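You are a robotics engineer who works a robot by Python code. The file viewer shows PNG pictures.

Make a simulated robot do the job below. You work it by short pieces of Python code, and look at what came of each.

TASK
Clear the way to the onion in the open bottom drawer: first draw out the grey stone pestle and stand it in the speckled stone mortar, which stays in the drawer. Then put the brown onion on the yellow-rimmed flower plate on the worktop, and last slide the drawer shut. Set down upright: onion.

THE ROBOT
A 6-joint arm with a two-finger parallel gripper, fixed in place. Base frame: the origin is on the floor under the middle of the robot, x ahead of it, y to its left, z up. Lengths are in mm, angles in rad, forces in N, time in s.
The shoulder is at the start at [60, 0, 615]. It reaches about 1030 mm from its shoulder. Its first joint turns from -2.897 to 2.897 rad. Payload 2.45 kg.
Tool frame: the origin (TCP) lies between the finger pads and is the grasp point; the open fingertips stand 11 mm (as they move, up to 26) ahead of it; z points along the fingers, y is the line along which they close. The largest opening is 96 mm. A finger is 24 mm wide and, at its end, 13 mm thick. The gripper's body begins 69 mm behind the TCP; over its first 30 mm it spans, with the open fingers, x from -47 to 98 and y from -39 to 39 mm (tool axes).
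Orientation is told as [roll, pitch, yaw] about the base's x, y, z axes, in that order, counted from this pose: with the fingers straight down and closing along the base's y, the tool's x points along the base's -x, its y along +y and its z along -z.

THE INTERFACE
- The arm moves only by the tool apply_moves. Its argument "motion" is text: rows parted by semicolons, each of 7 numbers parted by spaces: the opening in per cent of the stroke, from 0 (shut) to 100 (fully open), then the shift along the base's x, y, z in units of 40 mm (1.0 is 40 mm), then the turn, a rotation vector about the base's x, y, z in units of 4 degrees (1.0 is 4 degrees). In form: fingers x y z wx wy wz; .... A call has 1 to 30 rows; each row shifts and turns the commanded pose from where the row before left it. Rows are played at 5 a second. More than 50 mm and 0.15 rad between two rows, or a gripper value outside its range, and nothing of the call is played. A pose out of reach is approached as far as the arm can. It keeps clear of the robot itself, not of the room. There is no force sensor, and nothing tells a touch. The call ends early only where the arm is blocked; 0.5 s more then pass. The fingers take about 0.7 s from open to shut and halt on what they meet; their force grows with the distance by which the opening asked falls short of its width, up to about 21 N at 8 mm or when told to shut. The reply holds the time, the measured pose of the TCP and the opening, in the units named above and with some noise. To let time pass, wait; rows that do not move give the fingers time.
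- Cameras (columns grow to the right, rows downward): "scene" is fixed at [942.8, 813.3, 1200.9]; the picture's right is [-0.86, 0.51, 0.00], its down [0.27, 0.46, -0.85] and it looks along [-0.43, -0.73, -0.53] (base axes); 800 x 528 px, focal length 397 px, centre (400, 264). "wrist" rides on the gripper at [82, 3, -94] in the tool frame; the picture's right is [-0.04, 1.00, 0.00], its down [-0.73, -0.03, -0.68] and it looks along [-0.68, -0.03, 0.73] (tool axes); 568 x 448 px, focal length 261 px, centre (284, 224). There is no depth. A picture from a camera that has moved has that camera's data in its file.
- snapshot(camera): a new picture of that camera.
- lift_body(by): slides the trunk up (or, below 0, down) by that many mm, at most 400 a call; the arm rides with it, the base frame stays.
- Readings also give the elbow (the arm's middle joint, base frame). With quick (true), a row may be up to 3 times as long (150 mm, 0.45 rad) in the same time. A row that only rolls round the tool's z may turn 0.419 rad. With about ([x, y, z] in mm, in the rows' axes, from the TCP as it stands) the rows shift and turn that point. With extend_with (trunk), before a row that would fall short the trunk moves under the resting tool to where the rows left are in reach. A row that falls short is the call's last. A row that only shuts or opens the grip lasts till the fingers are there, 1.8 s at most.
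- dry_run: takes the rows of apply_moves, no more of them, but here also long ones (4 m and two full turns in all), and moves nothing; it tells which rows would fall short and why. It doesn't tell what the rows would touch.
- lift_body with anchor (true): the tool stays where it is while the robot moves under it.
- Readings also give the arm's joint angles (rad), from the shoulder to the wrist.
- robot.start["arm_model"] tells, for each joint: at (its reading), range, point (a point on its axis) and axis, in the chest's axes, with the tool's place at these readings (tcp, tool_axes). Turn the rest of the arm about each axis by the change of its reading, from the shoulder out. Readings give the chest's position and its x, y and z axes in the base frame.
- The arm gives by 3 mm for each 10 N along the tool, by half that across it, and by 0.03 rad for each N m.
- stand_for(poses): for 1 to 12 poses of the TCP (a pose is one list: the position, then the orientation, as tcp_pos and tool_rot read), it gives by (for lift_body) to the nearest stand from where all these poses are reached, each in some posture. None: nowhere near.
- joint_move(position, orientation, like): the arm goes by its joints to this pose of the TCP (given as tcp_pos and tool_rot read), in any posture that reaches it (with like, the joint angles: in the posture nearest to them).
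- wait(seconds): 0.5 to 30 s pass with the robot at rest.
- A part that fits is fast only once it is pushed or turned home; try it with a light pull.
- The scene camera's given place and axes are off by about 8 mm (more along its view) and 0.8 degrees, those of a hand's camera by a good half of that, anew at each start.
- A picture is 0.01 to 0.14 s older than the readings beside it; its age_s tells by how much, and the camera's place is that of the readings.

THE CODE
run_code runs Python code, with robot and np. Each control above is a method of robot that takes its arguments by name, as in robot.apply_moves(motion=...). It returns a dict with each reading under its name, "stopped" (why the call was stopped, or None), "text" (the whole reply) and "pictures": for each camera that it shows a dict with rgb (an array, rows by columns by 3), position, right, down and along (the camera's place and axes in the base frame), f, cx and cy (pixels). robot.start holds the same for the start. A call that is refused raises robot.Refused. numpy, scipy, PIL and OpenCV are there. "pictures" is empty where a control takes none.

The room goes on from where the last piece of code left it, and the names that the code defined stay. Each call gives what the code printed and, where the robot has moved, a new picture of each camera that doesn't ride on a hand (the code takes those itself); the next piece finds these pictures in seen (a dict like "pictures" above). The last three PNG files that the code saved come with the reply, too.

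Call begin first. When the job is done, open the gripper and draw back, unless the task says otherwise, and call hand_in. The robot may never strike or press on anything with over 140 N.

Request:
begin()

```text
The code runs in /workdir/runs/start0.
clock: 0.0
tcp_pos: [445.4, 62.7, 1008.2]
tool_rot: [-0.002, -0.005, -0.001]
finger_gap: 96.1
joint angles: [-0.161, 0.049, 0.0, 1.079, 0.0, 2.011, 0.161]
elbow: [120.3, 10.5, 1030.5]
trunk travel left (down, up): [-150.0, 0.0]
chest position: [0.0, -0.2, 615.8]
chest axes: [[1.0, 0.0, 0.0], [0.0, 1.0, -0.0001], [0.0, 0.0001, 1.0]]
at 0 s; pictures: scene
```

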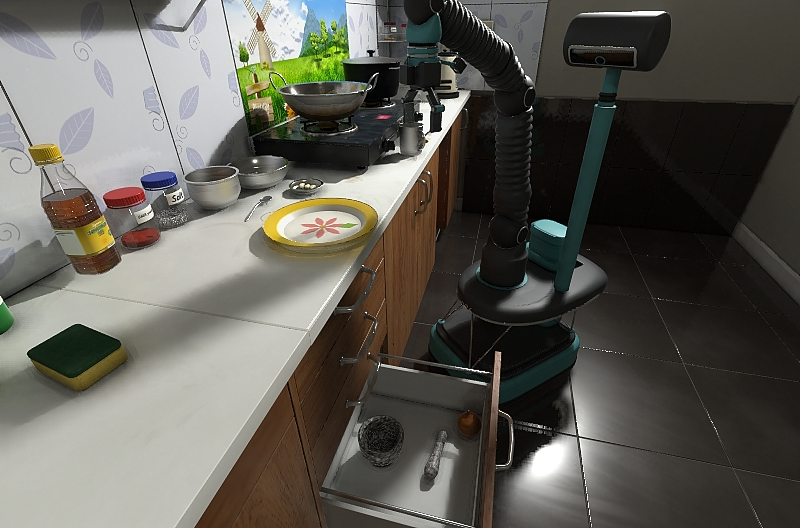

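```python
from PIL import Image
import cv2
print({k:v for k,v in robot.start.items() if k not in ('pictures',)})
s=robot.snapshot(camera='scene')
w=robot.snapshot(camera='wrist')
print(s['text']); print(w['text'])
p=s['pictures']['scene']; print({k:v for k,v in p.items() if k!='rgb'})
Image.fromarray(p['rgb']).crop((280,300,560,528)).resize((1120,912),Image.LANCZOS).save('a.png')
p=w['pictures']['wrist']; print({k:v for k,v in p.items() if k!='rgb'})
Image.fromarray(p['rgb']).save('b.png')
```

```text
{'stopped': None, 'text': 'clock: 0.0\ntcp_pos: [445.4, 62.7, 1008.2]\ntool_rot: [-0.002, -0.005, -0.001]\nfinger_gap: 96.1\njoint angles: [-0.161, 0.049, 0.0, 1.079, 0.0, 2.011, 0.161]\nelbow: [120.3, 10.5, 1030.5]\ntrunk travel left (down, up): [-150.0, 0.0]\nchest position: [0.0, -0.2, 615.8]\nchest axes: [[1.0, 0.0, 0.0], [0.0, 1.0, -0.0001], [0.0, 0.0001, 1.0]]', 'clock': 0.0, 'tcp_pos': [445.4, 62.7, 1008.2], 'tool_rot': [-0.002, -0.005, -0.001], 'finger_gap': 96.1, 'joint angles': [-0.161, 0.049, 0.0, 1.079, 0.0, 2.011, 0.161], 'elbow': [120.3, 10.5, 1030.5], 'trunk travel left (down, up)': [-150.0, 0.0], 'chest position': [0.0, -0.2, 615.8], 'chest axes': [[1.0, 0.0, 0.0], [0.0, 1.0, -0.0001], [0.0, 0.0001, 1.0]], 'arm_model': {'at': [-0.16074, 0.048, 0.0, 1.07896, 0.0, 2.00992, 0.16092], 'range': [[-2.86234, 2.86234], [-1.46608, 2.05949], [0.0, 0.0], [0.03491, 2.56563], [-2.86234, 2.86234], [-2.00713, 2.00713], [-3.00197, 3.00197]], 'point': [[60.0, 0.0, -174.9], [60.0, -0.1, 0.1], [65.9, 0.9, 124.7], [119.2, 9.5, 413.7], [211.7, 24.5, 502.6], [444.5, 62.3, 614.8], [444.8, 62.3, 544.8]], 'axis': [[0.0, 0.0001, -1.0], [-0.1601, 0.9871, 0.0001], [0.0, 0.0, 0.0], [-0.1601, 0.9871, 0.0001], [0.8914, 0.1446, 0.4295], [-0.1601, 0.9871, 0.0001], [0.0047, 0.0008, -1.0]],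 'slides': [False, False, False, False, False, False, False], 'tcp': [445.5, 62.4, 393.2], 'tool_axes': [[-1.0, 0.0001, -0.0047], [0.0001, 1.0, 0.0008], [0.0047, 0.0008, -1.0]]}}
taken
taken
{'position': array([ 942.8,  813.3, 1200.9]), 'right': array([-0.863 ,  0.5052,  0.    ]), 'down': array([ 0.2691,  0.4597, -0.8463]), 'along': array([-0.4275, -0.7304, -0.5327]), 'f': 396.7, 'cx': 400.0, 'cy': 264.0, 'age_s': 0.062}
{'position': array([ 363.3,   65.8, 1101.8]), 'right': array([0.0402, 0.9992, 0.0022]), 'down': array([ 0.7293, -0.0309,  0.6835]), 'along': array([ 0.683 , -0.0258, -0.73  ]), 'f': 261.2, 'cx': 284.0, 'cy': 224.0, 'age_s': 0.043}
at 0 s; pictures: a.png, b.png
```

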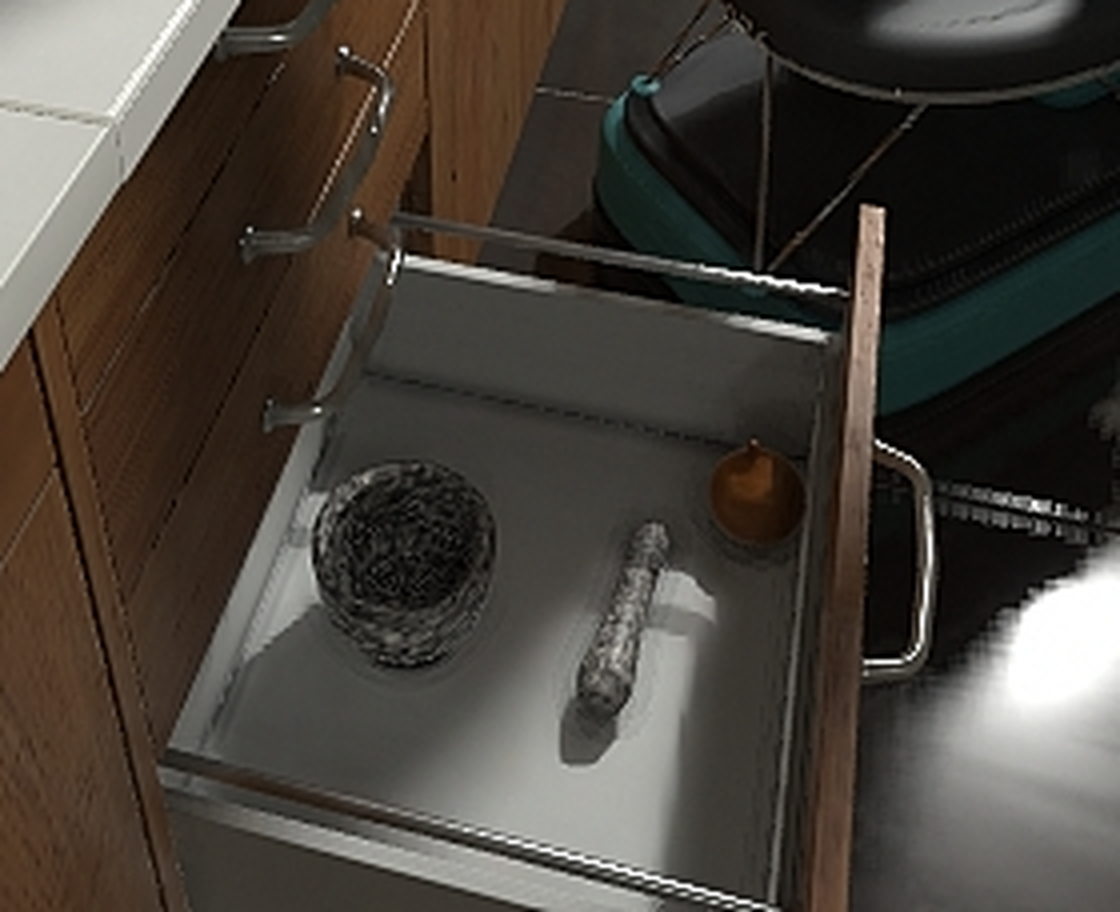

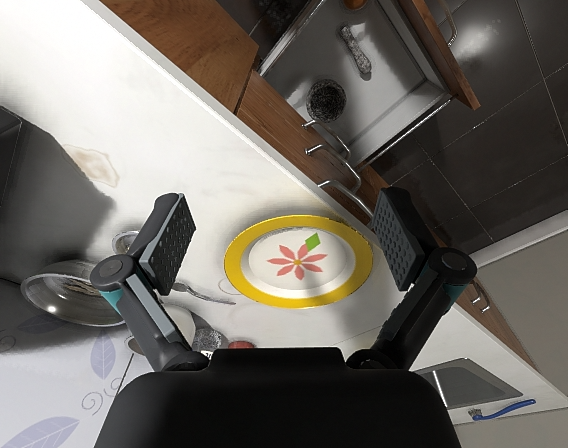

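```python
from scipy.spatial.transform import Rotation as Rot
np.set_printoptions(precision=1,suppress=True)
S0=s['pictures']['scene']; W0=w['pictures']['wrist']
def ray(p,u,v):
    d=np.array(p['along'])+np.array(p['right'])*(u-p['cx'])/p['f']+np.array(p['down'])*(v-p['cy'])/p['f']
    return np.array(p['position'],float), d/np.linalg.norm(d)
def tri(*obs):
    A=np.zeros((3,3));b=np.zeros(3);rs=[]
    for p,u,v in obs:
        o,d=ray(p,u,v);M=np.eye(3)-np.outer(d,d);A+=M;b+=M@o;rs.append((o,M))
    x=np.linalg.solve(A,b)
    return x,[round(float(np.linalg.norm(M@(x-o))),1) for o,M in rs]
def onz(p,u,v,z):
    o,d=ray(p,u,v);return o+d*(z-o[2])/d[2]
def proj(p,x):
    r=np.array(x)-p['position'];z=r@p['along']
    return np.array([p['cx']+p['f']*(r@p['right'])/z,p['cy']+p['f']*(r@p['down'])/z])
def crop(p,box,k,name,grid=True):
    im=Image.fromarray(p['rgb']).crop(box);im=im.resize((im.width*k,im.height*k),Image.BICUBIC)
    if grid:
        from PIL import ImageDraw
        d=ImageDraw.Draw(im);st=20 if k<6 else 10
        for x in range((box[0]//st+1)*st,box[2],st):
            X=(x-box[0]+.5)*k;d.line([X,0,X,8],fill=(0,255,255));d.text((X+2,8),str(x),fill=(0,255,255))
        for y in range((box[1]//st+1)*st,box[3],st):
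            Y=(y-box[1]+.5)*k;d.line([0,Y,8,Y],fill=(0,255,255));d.text((10,Y-4),str(y),fill=(0,255,255))
    im.save(name)
print('mortar',tri((S0,381,435),(W0,326,101)))
print('p1',tri((S0,443,433),(W0,346,29)))
print('p2',tri((S0,430,474),(W0,365,73)))
print('onion',tri((S0,469,424),(W0,354,-1)))
print('plate',tri((S0,321,227),(W0,298,262)))
print('front top far corner',tri((S0,497,352),(W0,476,108)))
crop(W0,(220,0,500,230),4,'a.png')
crop(S0,(240,170,420,380),5,'b.png')
```

```text
mortar (array([650.3, 196.1, 213.3]), [6.7, 6.7])
p1 (array([471.8, 248.3, 155.6]), [5.8, 5.8])
p2 (array([581.7, 327.7, 159.8]), [14.2, 14.2])
onion (array([399.3, 264.9, 167.4]), [13.6, 13.6])
plate (array([709.1,  77.9, 822.4]), [3.6, 3.6])
front top far corner (array([517.7, 407.7, 642.2]), [26.9, 26.9])
at 0 s; pictures: a.png, b.png
```

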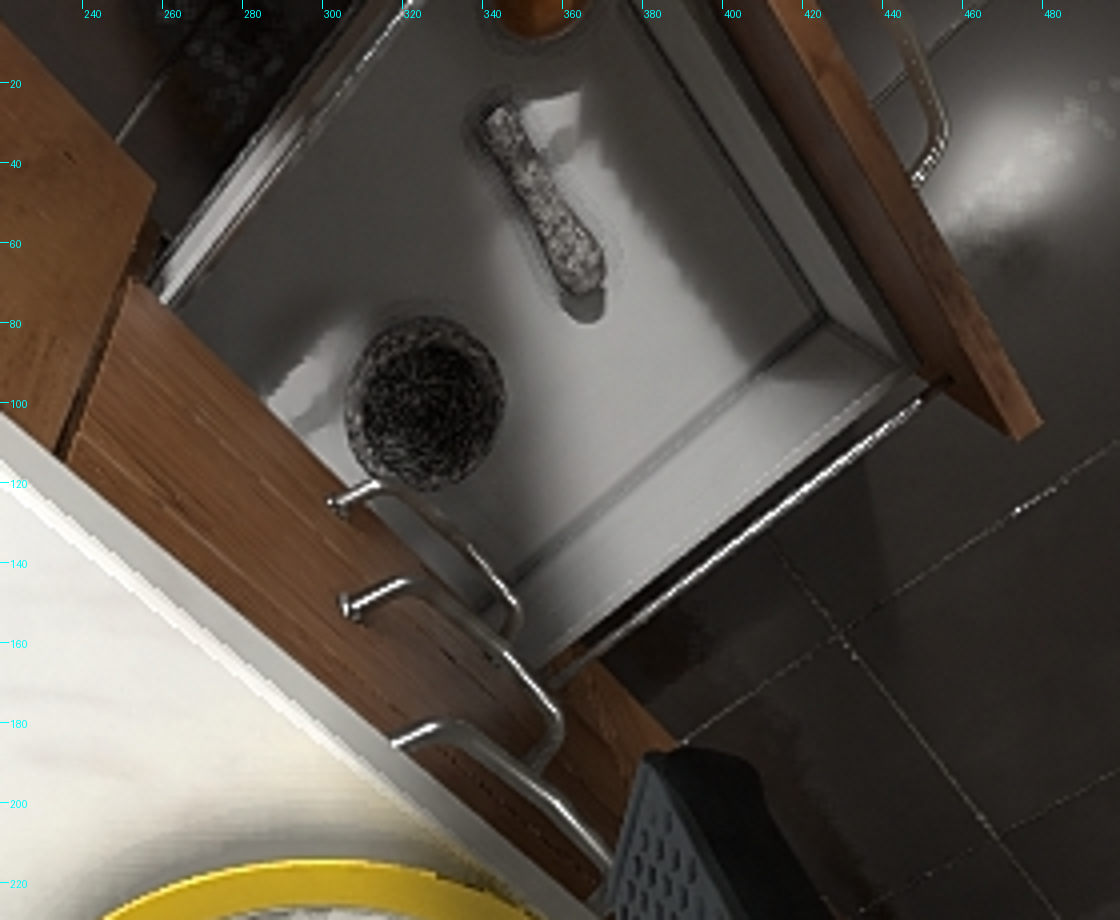

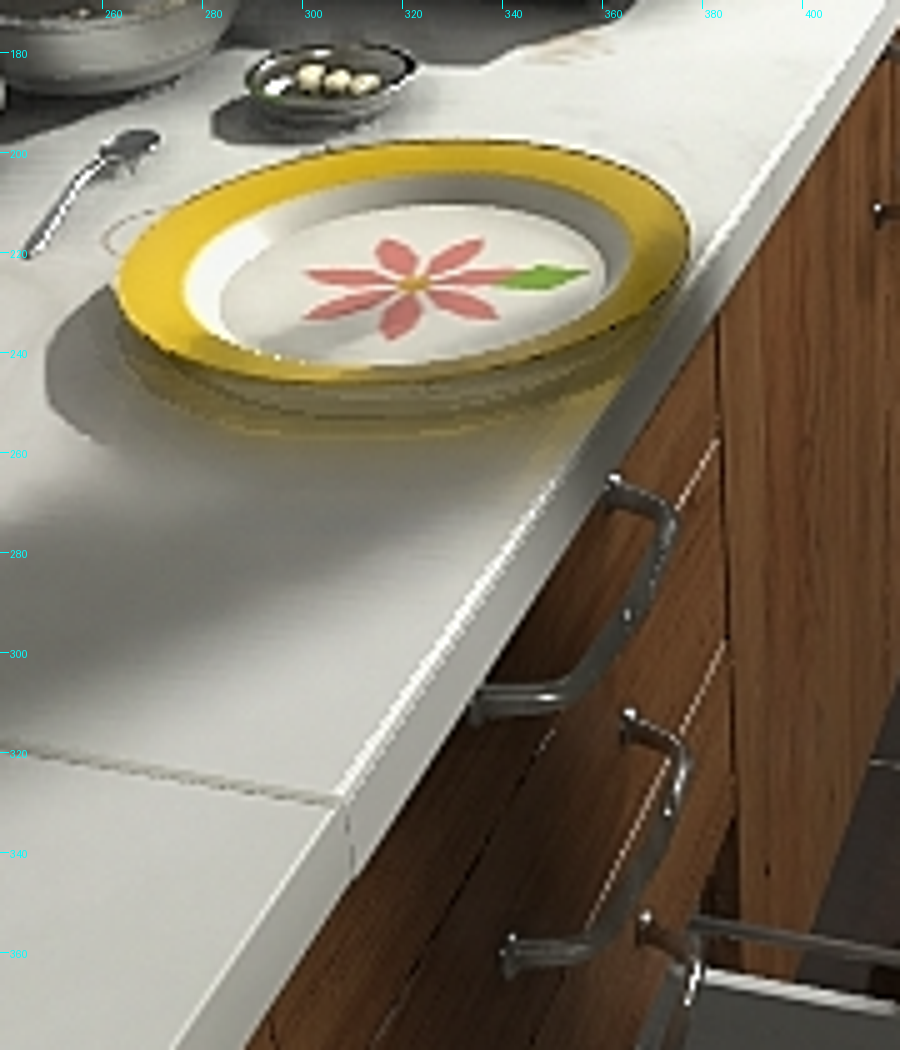

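```python
for uv in [(308,329),(380,218),(180,520),(440,130)]: print('edge S',onz(S0,*uv,815))
for uv in [(100,0),(220,112),(320,196)]: print('edge W',onz(W0,*uv,815))
# handles
print('h2 far',tri((S0,365.5,312.5),(W0,306,151)))
print('h3 far',tri((S0,368.5,355),(W0,303.5,125)))
print('h1 far',tri((S0,362.5,265.5),(W0,317,186)))
for z in (300,330,360,390):
    print(z,'front far top S',onz(S0,497.5,351.5,z),'front near top W',onz(W0,476,107,z),'S near',onz(S0,487,527,z), 'W far',onz(W0,416,0,z))
```

```text
edge S [837.5 369.4 815. ]
edge S [574.1  94.7 815. ]
edge S [1023.2  557.9  815. ]
edge S [  -3.7 -491.7  815. ]
edge W [369.7 -87.2 815. ]
edge W [464.3  -6.3 815. ]
edge W [581.3 107.  815. ]
h2 far (array([633. , 106.6, 579. ]), [4.7, 4.7])
h3 far (array([633.9, 109.8, 437.2]), [5.5, 5.5])
h1 far (array([632.3, 114.3, 718.5]), [0.0, 0.0])
300 front far top S [216.1 181.1 300. ] front near top W [662.4 625.8 300. ] S near [581.7 554.  300. ] W far [410.8 374.1 300. ]
330 front far top S [240.3 202.1 330. ] front near top W [651.2 604.8 330. ] S near [593.8 562.6 330. ] W far [409.  362.6 330. ]
360 front far top S [264.5 223.2 360. ] front near top W [640.  583.9 360. ] S near [605.8 571.3 360. ] W far [407.2 351.  360. ]
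390 front far top S [288.7 244.2 390. ] front near top W [628.8 562.9 390. ] S near [617.8 579.9 390. ] W far [405.5 339.5 390. ]
at 0 s; pictures: none, as the robot has not moved
```

```python
R0=np.diag([-1.,1,-1])
def rpy2R(r): return Rot.from_euler('xyz',r).as_matrix()@R0
def R2rpy(R): return Rot.from_matrix(R@R0.T).as_euler('xyz')
U=np.array([1,1,0])/2**.5; N=np.array([-1,1,0])/2**.5; Z=np.array([0,0,1.])
def P(u,n,z): return U*u+N*n+Z*z
def un(x): x=np.array(x); return np.array([x@U,x@N,x[2]])
state={'r':robot.start,'g':100}
def cur():
    r=state['r'];return np.array(r['tcp_pos']),rpy2R(r['tool_rot'])
def rows_to(p0,Ra,p1,Rb,g,step=30,astep=5):
    dp=np.array(p1)-p0; rv=Rot.from_matrix(Rb@Ra.T).as_rotvec()
    n=max(1,int(np.ceil(max(np.linalg.norm(dp)/step,np.degrees(np.linalg.norm(rv))/astep))))
    return [[g,*(dp/n/40),*(np.degrees(rv)/n/4)] for _ in range(n)]
def fmt(rows): return '; '.join(' '.join('%.4f'%x for x in r) for r in rows)
def report(r):
    print('t',r['clock'],'tcp',r['tcp_pos'],'un',un(r['tcp_pos']),'rot',r['tool_rot'],'gap',r['finger_gap'],'q',r['joint angles'],'chest',r['chest position'][2],'stopped',r['stopped'])
def play(rows,**kw):
    for i in range(0,len(rows),30):
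        r=robot.apply_moves(motion=fmt(rows[i:i+30]),**kw);state['r']=r
        if r['stopped']: print('STOP',r['text']);break
    report(r);return r
def move(p1,Rb=None,g=None,step=30,astep=5,dry=False):
    p0,Ra=cur()
    if Rb is None:Rb=Ra
    if g is None:g=state['g']
    rows=rows_to(p0,Ra,p1,Rb,g,step,astep)
    if dry: print(robot.dry_run(motion=fmt(rows_to(p0,Ra,p1,Rb,g,step*3,astep*3)))['text']);return
    state['g']=g
    return play(rows)
def grip(g,n=1):
    state['g']=g;return play([[g,0,0,0,0,0,0]]*n)
def snap(c='wrist'):
    p=robot.snapshot(camera=c)['pictures'][c];p=dict(p);p['tcp']=cur();return p
def save(p,name,k=2): crop(p,(0,0,p['rgb'].shape[1],p['rgb'].shape[0]),k,name)
AM=robot.start['arm_model']
JI=[0,1,3,4,5,6]
def fk(q,chest=615.8,pts=False):
    R=np.eye(3);t=np.zeros(3);out=[]
    for k,i in enumerate(JI):
        a=np.array(AM['axis'][i]);a=a/np.linalg.norm(a);pt=np.array(AM['point'][i])
        out.append(R@pt+t+[0,0,chest])
        Ri=Rot.from_rotvec(a*(q[k]-AM['at'][i])).as_matrix()
        t=t+R@(pt-Ri@pt);R=R@Ri
    p=R@np.array(AM['tcp'])+t+[0,0,chest];Rt=R@np.array(AM['tool_axes']).T
    return (p,Rt,out) if pts else (p,Rt)
from scipy.optimize import least_squares
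LO=np.array([AM['range'][i][0] for i in JI]);HI=np.array([AM['range'][i][1] for i in JI])
def ik(p,R,q0,chest=615.8,lim=True):
    def f(q):
        a,b=fk(q,chest);return np.r_[a-p,200*Rot.from_matrix(b@R.T).as_rotvec()]
    s=least_squares(f,np.clip(q0,LO+1e-3,HI-1e-3) if lim else q0,bounds=(LO,HI) if lim else (-np.inf,np.inf));return s.x,np.linalg.norm(s.fun)
def qnow(): return np.array(state['r']['joint angles'])[JI]
print(fk(qnow()))
Rv=rpy2R([0,0,np.pi/4])
move(P(430,-130,950),Rv,dry=True)
print(ik(P(430,-130,950),Rv,qnow()),ik(P(430,-130,620),Rv,qnow()))
```

```text
(array([ 445.6,   62.5, 1008.6]), array([[-1., -0.,  0.],
       [-0.,  1.,  0.],
       [-0.,  0., -1.]]))
every row is in reach
(array([-0.6, -0. ,  1.3, -0. ,  1.8, -0.2]), np.float64(9.063629357890292e-13)) (array([-0.6,  0. ,  2.1, -0. ,  1. , -0.2]), np.float64(2.881895421123033e-13))
at 0 s; pictures: scene
```

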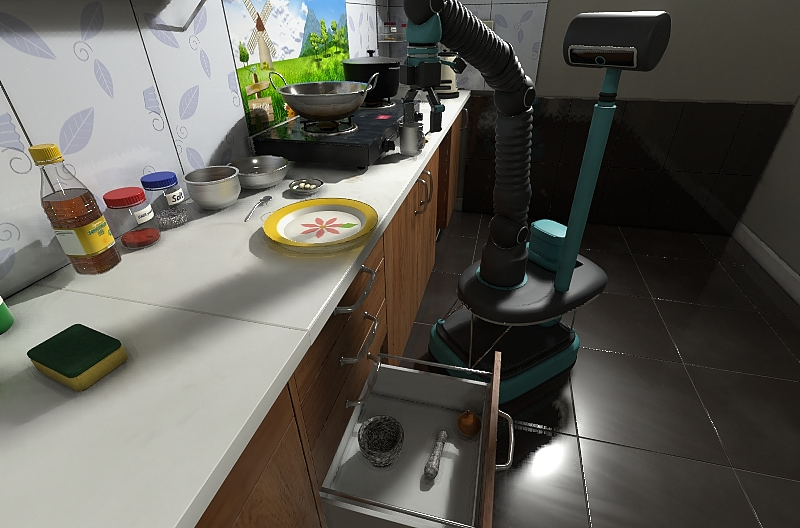

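```python
np.set_printoptions(precision=2,suppress=True)
move(P(430,-130,980),Rv); W1=snap()
move(P(400,-130,640),Rv); W2=snap()
save(W1,'a.png');save(W2,'b.png')
```

```text
t 2.5 tcp [396.4, 213.0, 980.4] un [ 430.91 -129.68  980.4 ] rot [0.004, 0.001, 0.788] gap 96.1 q [-0.56, 0.031, 0.0, 1.182, 0.005, 1.932, -0.225] chest 615.8 stopped None
t 5.4 tcp [374.7, 189.0, 640.9] un [ 398.6  -131.31  640.9 ] rot [-0.002, 0.001, 0.789] gap 96.1 q [-0.543, -0.044, 0.0, 2.178, -0.002, 1.009, -0.243] chest 615.9 stopped None
at 5 s; pictures: scene, a.png, b.png
```

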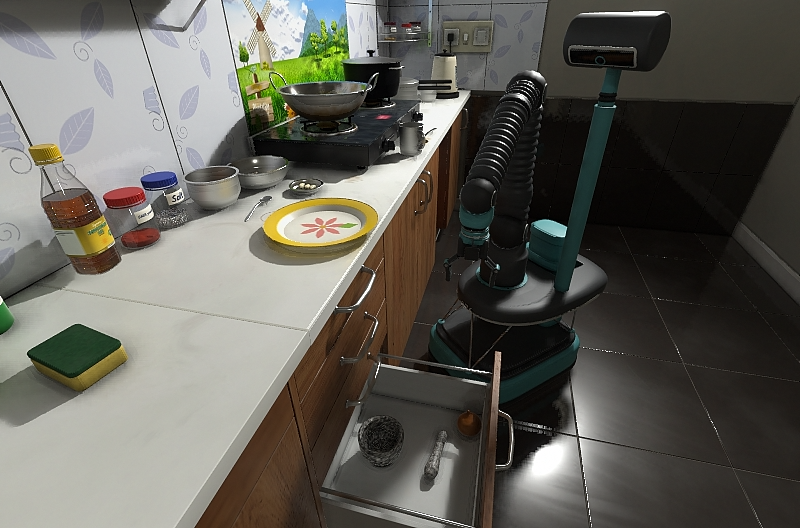

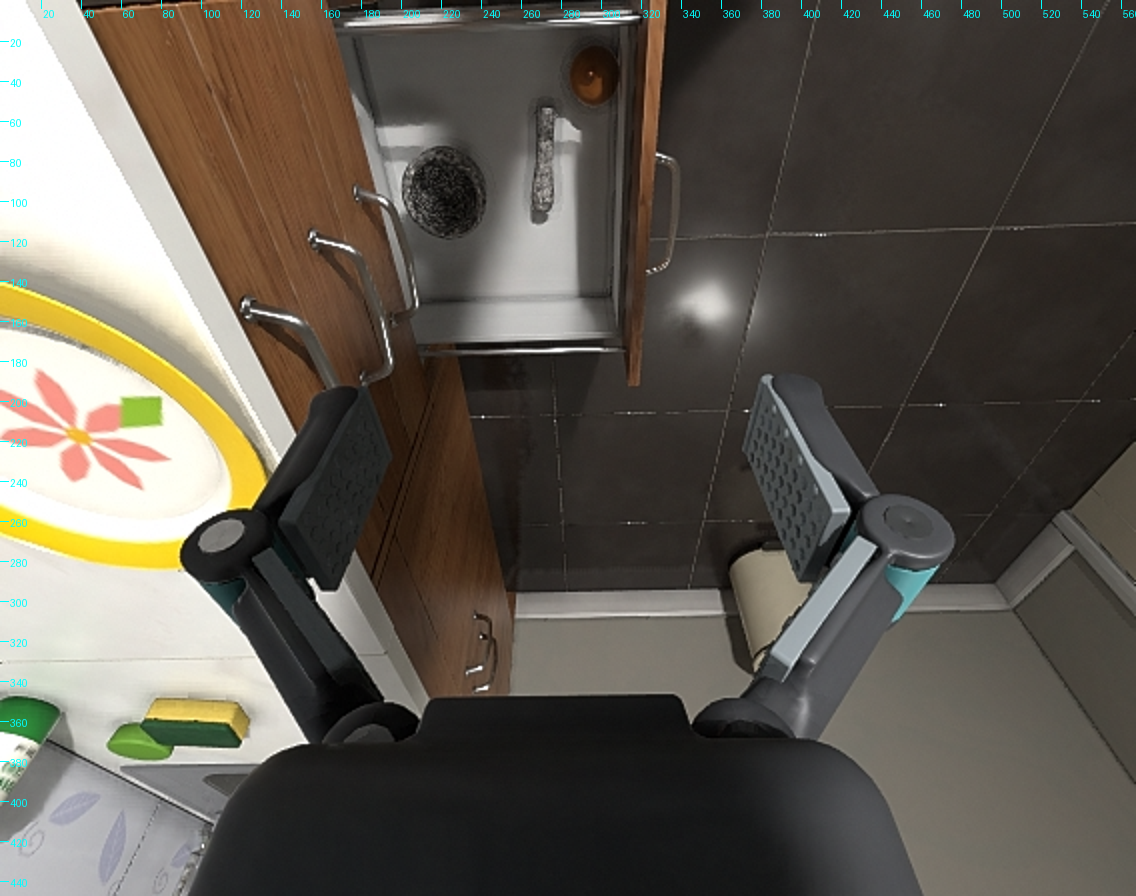

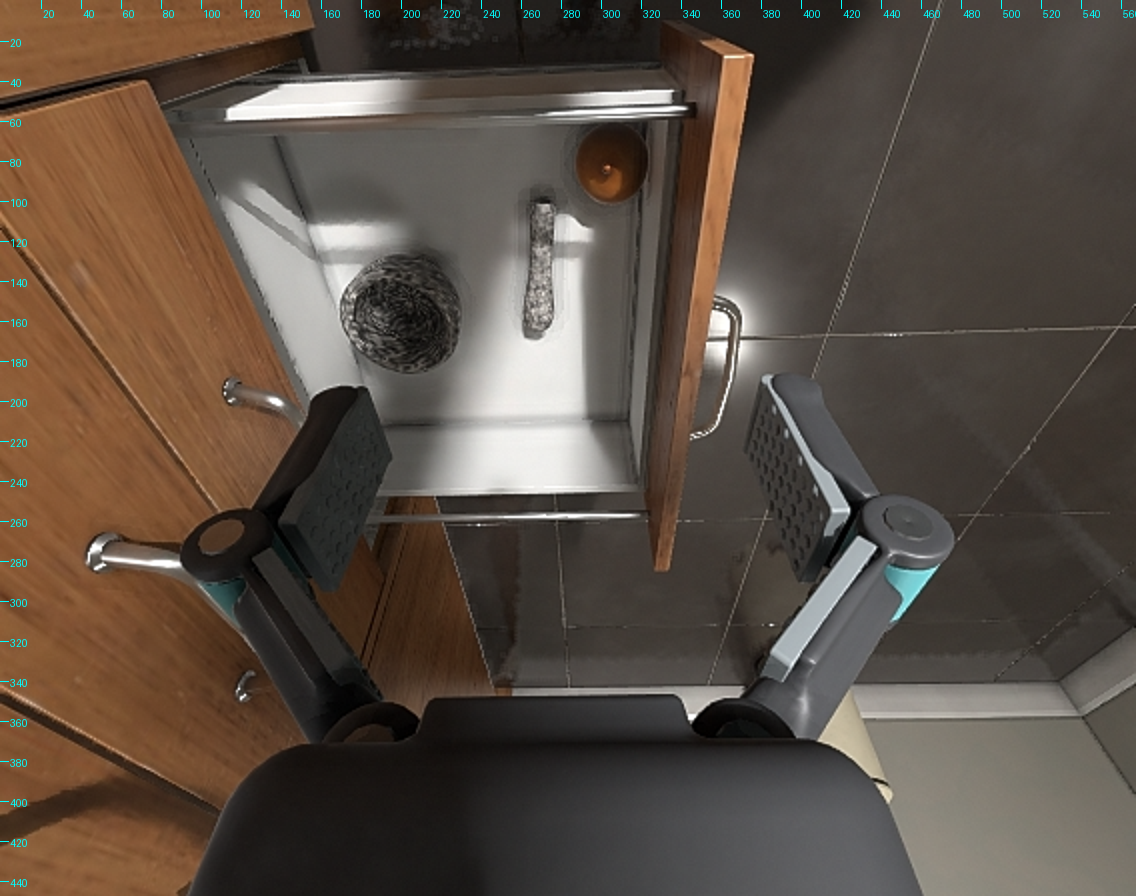

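```python
move(P(430,-210,470),Rv); W3=snap()
move(P(430,-60,470),Rv); W4=snap()
save(W3,'a.png');save(W4,'b.png')
```

```text
t 7.2 tcp [454.8, 156.6, 467.0] un [ 432.33 -210.86  467.  ] rot [0.0, 0.001, 0.789] gap 96.1 q [-0.379, 0.356, 0.0, 2.215, 0.0, 0.572, -0.407] chest 615.9 stopped None
t 8.8 tcp [344.9, 262.0, 472.8] un [429.14 -58.62 472.8 ] rot [-0.006, 0.003, 0.777] gap 96.1 q [-0.747, 0.286, 0.0, 2.318, -0.009, 0.538, -0.023] chest 615.8 stopped None
at 9 s; pictures: scene, a.png, b.png
```

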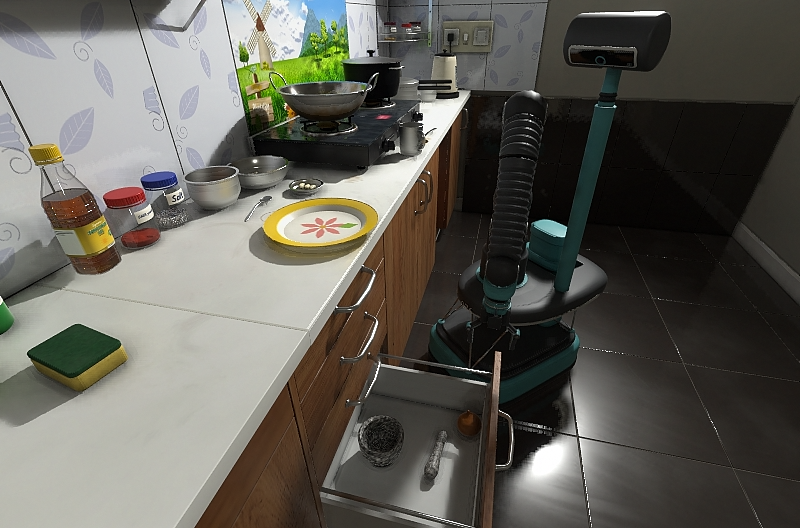

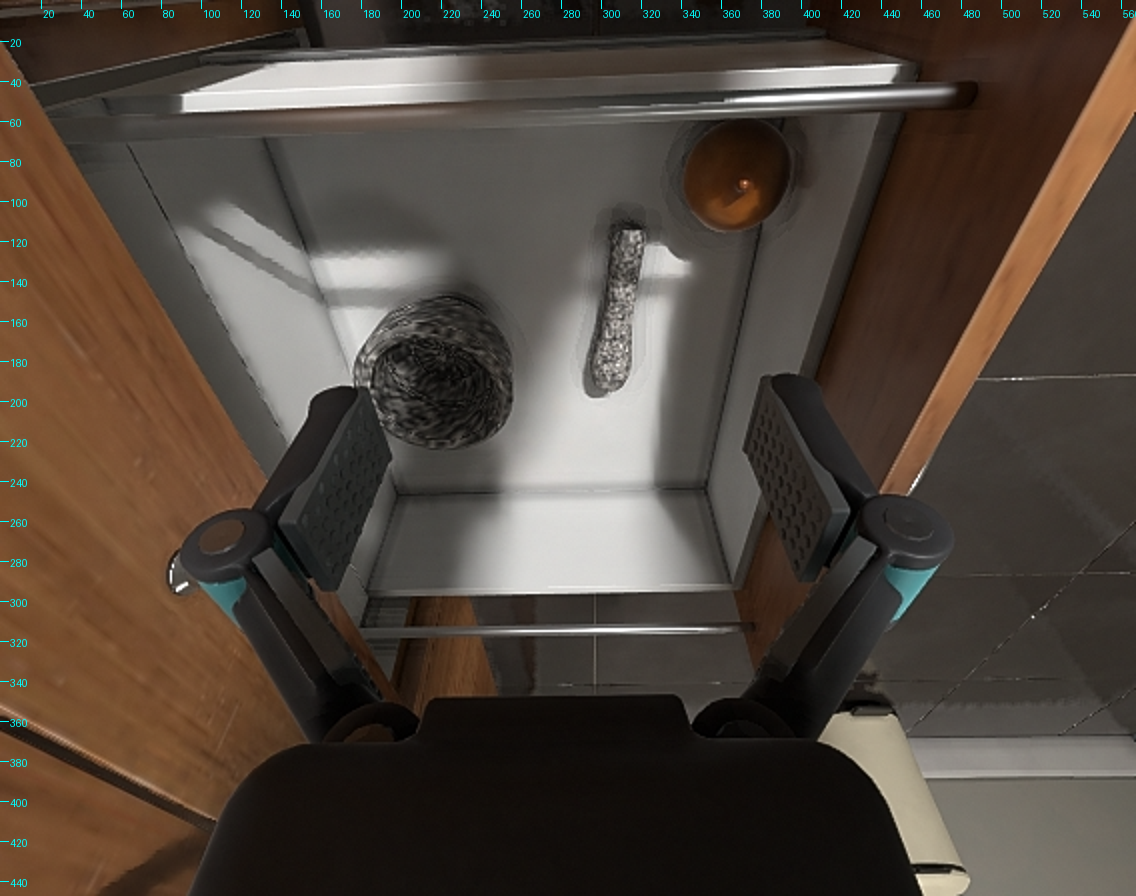

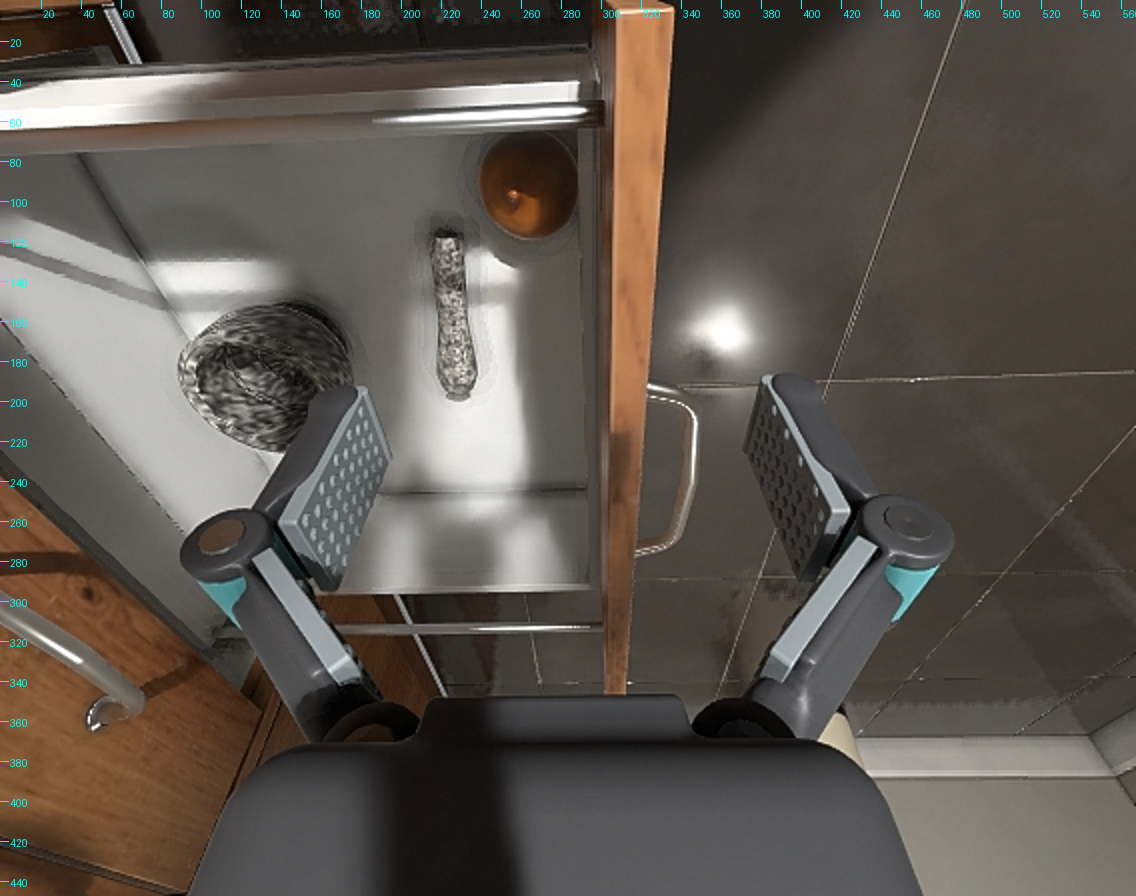

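```python
def T(name,*obs):
    x,e=tri(*[(p,u/2,v/2) for p,u,v in obs]);print(name,un(x).round(1),e);return x
T('onion tip',(W1,590,74),(W2,606,169),(W3,744,184),(W4,513,195))
T('onion c',(W1,594,75),(W2,612,164),(W3,737,174),(W4,530,185))
T('pestle thin top',(W1,545,108),(W2,542,203),(W3,628,230),(W4,447,237))
T('pestle thick end',(W1,543,211),(W2,538,332),(W3,610,391),(W4,459,396))
T('mortar rim c',(W1,442,194),(W2,399,320),(W3,433,385),(W4,262,387))
T('floor far front corner',(W1,611,296),(W2,629,421),(W3,707,488),(W4,583,490))
T('floor far back corner',(W3,397,494),(W4,290,497))
T('front top near outer',(W2,753,56),(W4,673,8))
T('front top near inner',(W2,722,56),(W4,618,9))
T('front top far outer',(W1,640,385),(W2,669,570))
T('rail near front',(W1,640,18),(W2,692,111),(W3,972,94),(W4,603,113))
T('rail far front',(W1,626,350),(W2,646,515),(W3,752,627),(W4,603,627))
T('wall far top front',(W2,638,490),(W3,738,588),(W4,590,587))
T('wall near top front',(W2,680,92),(W3,915,65),(W4,596,81))
T('h3 near base',(W1,358,193),(W2,231,391),(W3,180,572))
T('h2 near base',(W1,314,238),(W2,100,553))
T('d3 lower corner',(W1,333,10),(W2,148,80))
T('drawer handle near',(W1,657,157),(W2,714,301),(W4,648,390))
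T('drawer handle far',(W1,647,272),(W2,690,437),(W4,634,553))
T('plate c',(W1,79,437),(W0,596,524),(S0,644,453))
crop(W3,(160,50,410,240),5,'a.png');crop(W4,(70,50,320,240),5,'b.png')
```

```text
onion tip [458.7 -97.1 193.5] [1.8, 1.5, 1.3, 1.2]
onion c [466.2 -89.1 146.2] [1.6, 1.1, 1.6, 1.0]
pestle thin top [ 508.7 -164.4  125.9] [0.8, 1.1, 0.8, 0.7]
pestle thick end [ 652.9 -177.9  152.7] [1.7, 2.1, 0.6, 0.4]
mortar rim c [ 604.  -331.6  199.9] [1.7, 1.1, 1.0, 2.8]
floor far front corner [824.  -57.  126.8] [1.1, 1.1, 2.1, 2.5]
floor far back corner [ 846.9 -449.4  101.1] [0.7, 0.7]
front top near outer [357.6 -24.3 364.1] [0.9, 0.9]
front top near inner [357.7 -39.9 355.2] [1.1, 1.1]
front top far outer [867.8 -24.4 363.7] [1.4, 1.4]
rail near front [394.6 -42.8 304. ] [1.5, 1.7, 1.0, 1.6]
rail far front [838.4 -44.1 300.6] [2.2, 4.9, 1.3, 1.5]
wall far top front [822.9 -54.3 266.6] [3.9, 3.0, 1.9]
wall near top front [389.6 -44.3 256.2] [2.0, 0.4, 1.8]
h3 near base [ 528.9 -374.   436.5] [3.3, 1.6, 1.7]
h2 near base [ 527.4 -373.   576.5] [1.8, 1.8]
d3 lower corner [ 364.3 -368.9  372.2] [9.4, 9.4]
drawer handle near [537.3 -12.8 311.1] [1.2, 3.3, 2.8]
drawer handle far [691.2 -16.4 317.9] [1.4, 3.3, 2.1]
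plate c [ 555.9 -444.7  824. ] [1.1, 3.8, 4.3]
at 9 s; pictures: a.png, b.png
```

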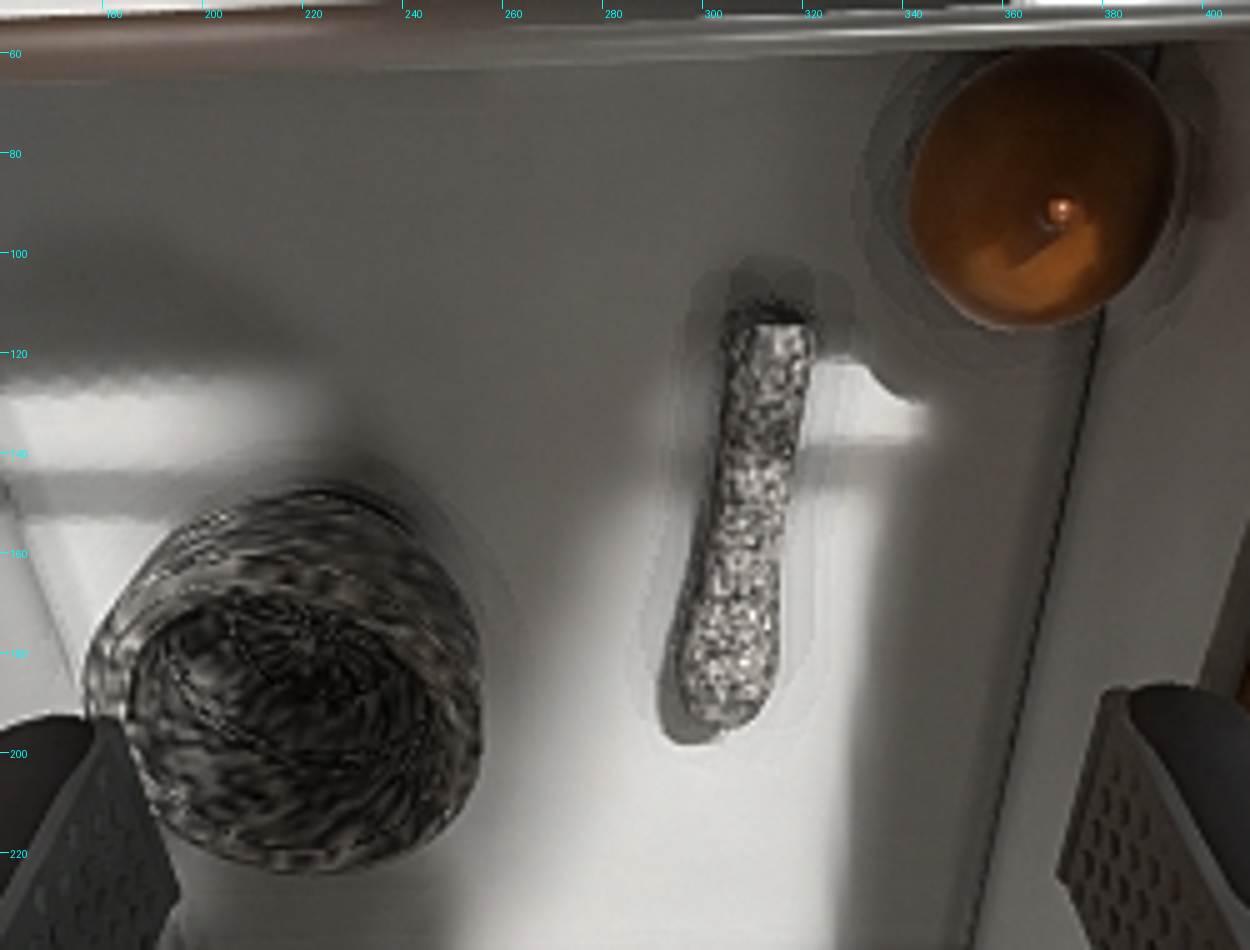

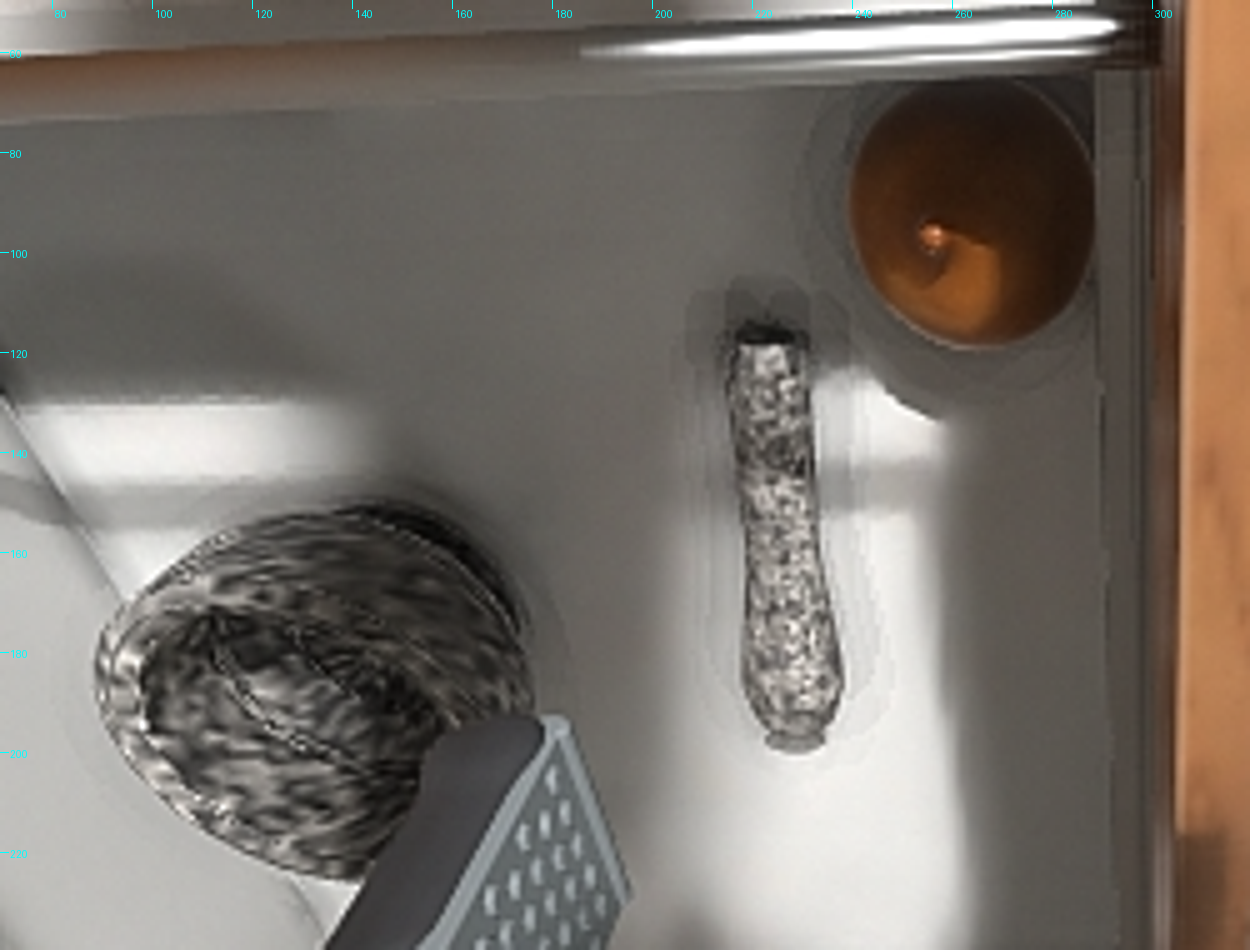

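```python
crop(S0,(380,0,540,160),6,'a.png')
def Rfrom(z,x):
    z=np.array(z,float);z/=np.linalg.norm(z);x=np.array(x,float);x-=z*(x@z);x/=np.linalg.norm(x);return np.c_[x,np.cross(z,x),z]
def hz(az): a=np.radians(az);return np.array([np.cos(a),np.sin(a),0])
def Rgrasp(th,az=40):
    t=np.radians(th);h=hz(az);return Rfrom(np.cos(t)*h-np.sin(t)*Z,np.sin(t)*h+np.cos(t)*Z)
def Rplace(tilt,az):
    t=np.radians(tilt);h=hz(az);return Rfrom(np.sin(t)*h-np.cos(t)*Z,-np.cos(t)*h-np.sin(t)*Z)
for chest in (615.8,540,466):
    print('chest',chest)
    for th in (90,75,68):
        for z in (135,400):
            q,e=ik(P(570,-170,z),Rgrasp(th),[-.55,.8,1.8,0,.4,3.0],chest,lim=False);print(th,z,q,round(e,1),un(fk(q,chest,True)[2][2]))
    for az in (-45,-25):
        for tilt,z in ((68,300),(68,235),(38,220)):
            q,e=ik(P(604,-332,z),Rplace(tilt,az),[-.55,.8,1.8,-1.2,1.,2.0],chest,lim=False);print('place',az,tilt,z,q,round(e,1),un(fk(q,chest,True)[2][2]),un(fk(q,chest,True)[2][4]))
```

```text
chest 615.8
90 135 [-0.55  1.23  1.65 -0.    0.26  2.99] 0.0 [ 436.45 -137.77  717.39]
90 400 [-0.55  0.68  1.86 -0.    0.6   2.99] 0.0 [ 326.11 -111.09  915.  ]
75 135 [-0.53  1.21  1.82 -0.29 -0.15  3.27] 0.0 [ 432.5  -144.13  726.09]
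75 400 [-0.53  0.61  2.04  0.19  0.23  2.8 ] 0.0 [ 304.29 -110.73  934.35]
68 135 [-0.52  1.22  1.88 -0.2  -0.34  3.16] 0.0 [ 432.51 -148.01  722.35]
68 400 [-0.52  0.59  2.12  0.95  0.08  2.03] 0.0 [ 298.83 -111.87  938.53]
place -45 68 300 [-0.64  1.19  1.61 -1.58  1.16  2.77] 0.0 [ 439.6  -101.98  731.43] [ 603.99 -126.52  382.98]
place -45 68 235 [-0.64  1.34  1.5  -1.59  1.16  2.81] 0.0 [ 451.95 -103.83  672.12] [ 603.99 -126.52  317.98]
place -45 38 220 [-0.52  1.19  1.57 -1.33  0.66  2.51] 0.0 [ 428.79 -147.85  735.29] [ 604.   -195.53  394.6 ]
place -25 68 300 [-0.59  1.14  1.83 -2.04  1.1   2.97] 0.0 [ 429.4  -118.5   754.13] [ 533.7  -138.92  382.98]
place -25 68 235 [-0.59  1.29  1.72 -2.06  1.12  3.02] 0.0 [ 445.37 -121.63  693.41] [ 533.7  -138.92  317.98]
place -25 38 220 [-0.48  1.14  1.72 -1.85  0.53  2.7 ] 0.0 [ 419.27 -160.58  752.54] [ 557.32 -203.77  394.6 ]
chest 540
90 135 [-0.55  1.06  1.76 -0.    0.32  2.99] 0.0 [ 414.42 -132.44  707.92]
90 400 [-0.55  0.55  1.84 -0.    0.75  2.99] 0.0 [ 286.31 -101.47  874.3 ]
75 135 [-0.53  1.03  1.93 -0.51 -0.09  3.49] 0.0 [ 407.66 -137.65  719.5 ]
75 400 [-0.53  0.46  2.03  0.11  0.4   2.88] 0.0 [256.36 -98.24 894.74]
68 135 [-0.52  1.04  1.99 -0.25 -0.27  3.21] 0.0 [ 407.62 -141.28  717.61]
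68 400 [-0.52  0.44  2.11  0.3   0.23  2.69] 0.0 [246.81 -97.79 900.4 ]
place -45 68 300 [-0.64  1.03  1.7  -1.54  1.16  2.7 ] 0.0 [415.94 -98.43 718.97] [ 603.99 -126.52  382.97]
place -45 68 235 [-0.64  1.17  1.62 -1.57  1.16  2.76] 0.0 [ 436.8  -101.56  665.06] [ 603.99 -126.52  317.98]
place -45 38 220 [-0.52  1.03  1.66 -1.24  0.68  2.39] 0.0 [ 405.68 -141.54  721.39] [ 604.01 -195.53  394.59]
place -25 68 300 [-0.59  0.96  1.92 -2.01  1.07  2.89] 0.0 [ 400.21 -112.76  744.28] [ 533.7  -138.92  382.98]
place -25 68 235 [-0.59  1.11  1.84 -2.04  1.1   2.96] 0.0 [ 425.91 -117.81  688.09] [ 533.7  -138.92  317.98]
place -25 38 220 [-0.48  0.98  1.81 -1.72  0.52  2.54] 0.0 [ 392.64 -152.24  739.95] [ 557.33 -203.76  394.6 ]
chest 466
90 135 [-0.55  0.9   1.82 -0.    0.41  2.99] 0.0 [ 384.16 -125.13  691.99]
90 400 [-0.55  0.44  1.79 -0.    0.91  2.99] 0.0 [250.91 -92.92 824.76]
75 135 [-0.53  0.86  2.    1.1   0.05  1.88] 0.0 [ 372.87 -128.61  706.99]
75 400 [-0.53  0.34  1.98  0.08  0.57  2.91] 0.0 [213.37 -87.05 844.84]
68 135 [-0.52  0.86  2.07 -0.38 -0.18  3.35] 0.0 [ 371.71 -131.56  707.5 ]
68 400 [-0.52  0.3   2.06  0.17  0.4   2.82] 0.0 [199.67 -85.04 850.95]
place -45 68 300 [-0.64  0.88  1.75 -1.5   1.17  2.59] 0.0 [385.29 -93.84 699.43] [ 604.   -126.52  382.97]
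place -45 68 235 [-0.64  1.01  1.71 -1.54  1.16  2.68] 0.0 [412.56 -97.93 652.01] [ 603.99 -126.52  317.97]
place -45 38 220 [-0.52  0.88  1.71 -1.14  0.71  2.26] 0.0 [ 376.4  -133.56  700.2 ] [ 604.02 -195.53  394.59]
place -25 68 300 [-0.59  0.8   1.98 -1.95  1.02  2.78] 0.0 [ 362.48 -105.35  727.36] [ 533.71 -138.92  382.98]
place -25 68 235 [-0.59  0.94  1.93 -2.    1.06  2.88] 0.0 [ 396.06 -111.95  677.66] [ 533.7  -138.92  317.98]
place -25 38 220 [-0.48  0.82  1.86 -1.53  0.51  2.33] 0.0 [ 359.13 -141.74  720.04] [ 557.34 -203.75  394.59]
at 9 s; pictures: a.png
```

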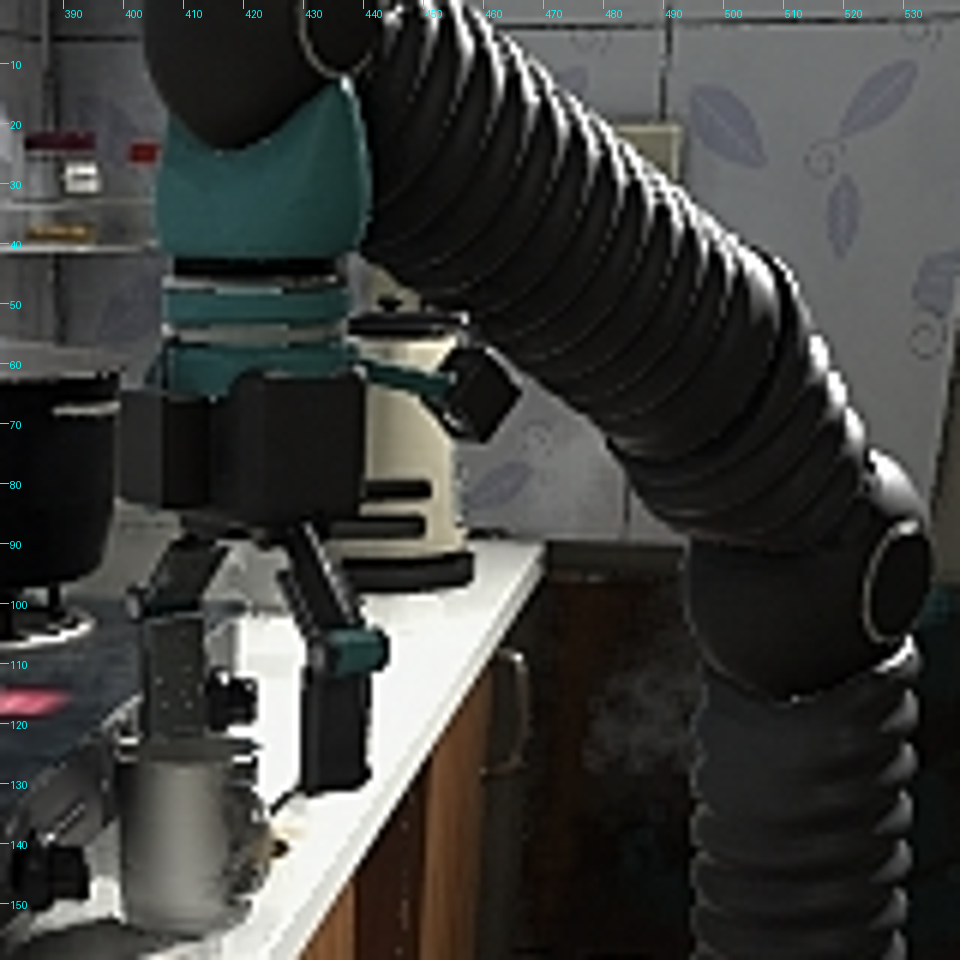

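```python
move(P(520,-170,480),Rv)
r=robot.lift_body(by=-150,anchor=True);state['r']=r;report(r)
move(P(540,-130,290),Rv); robot.wait(seconds=0.5); W5=snap()
move(P(540,-240,290),Rv); robot.wait(seconds=0.5); W6=snap()
save(W5,'a.png');save(W6,'b.png')
```

```text
t 10.3 tcp [485.8, 246.4, 478.9] un [ 517.74 -169.28  478.9 ] rot [0.01, -0.002, 0.79] gap 96.1 q [-0.52, 0.45, 0.0, 2.002, 0.017, 0.688, -0.283] chest 615.8 stopped None
t 13.2 tcp [485.3, 247.2, 480.2] un [ 517.96 -168.36  480.2 ] rot [0.008, -0.004, 0.79] gap 96.1 q [-0.52, 0.243, 0.0, 1.852, 0.01, 1.044, -0.272] chest 465.5 stopped None
t 15.0 tcp [474.5, 290.3, 288.5] un [ 540.8  -130.25  288.5 ] rot [-0.002, -0.001, 0.784] gap 96.1 q [-0.611, 0.546, 0.0, 1.974, -0.002, 0.62, -0.171] chest 465.6 stopped None
t 16.8 tcp [552.0, 210.4, 290.5] un [ 539.1  -241.55  290.5 ] rot [0.0, 0.0, 0.78] gap 96.1 q [-0.405, 0.592, 0.0, 1.88, 0.002, 0.672, -0.375] chest 465.6 stopped None
at 17 s; pictures: scene, a.png, b.png
```

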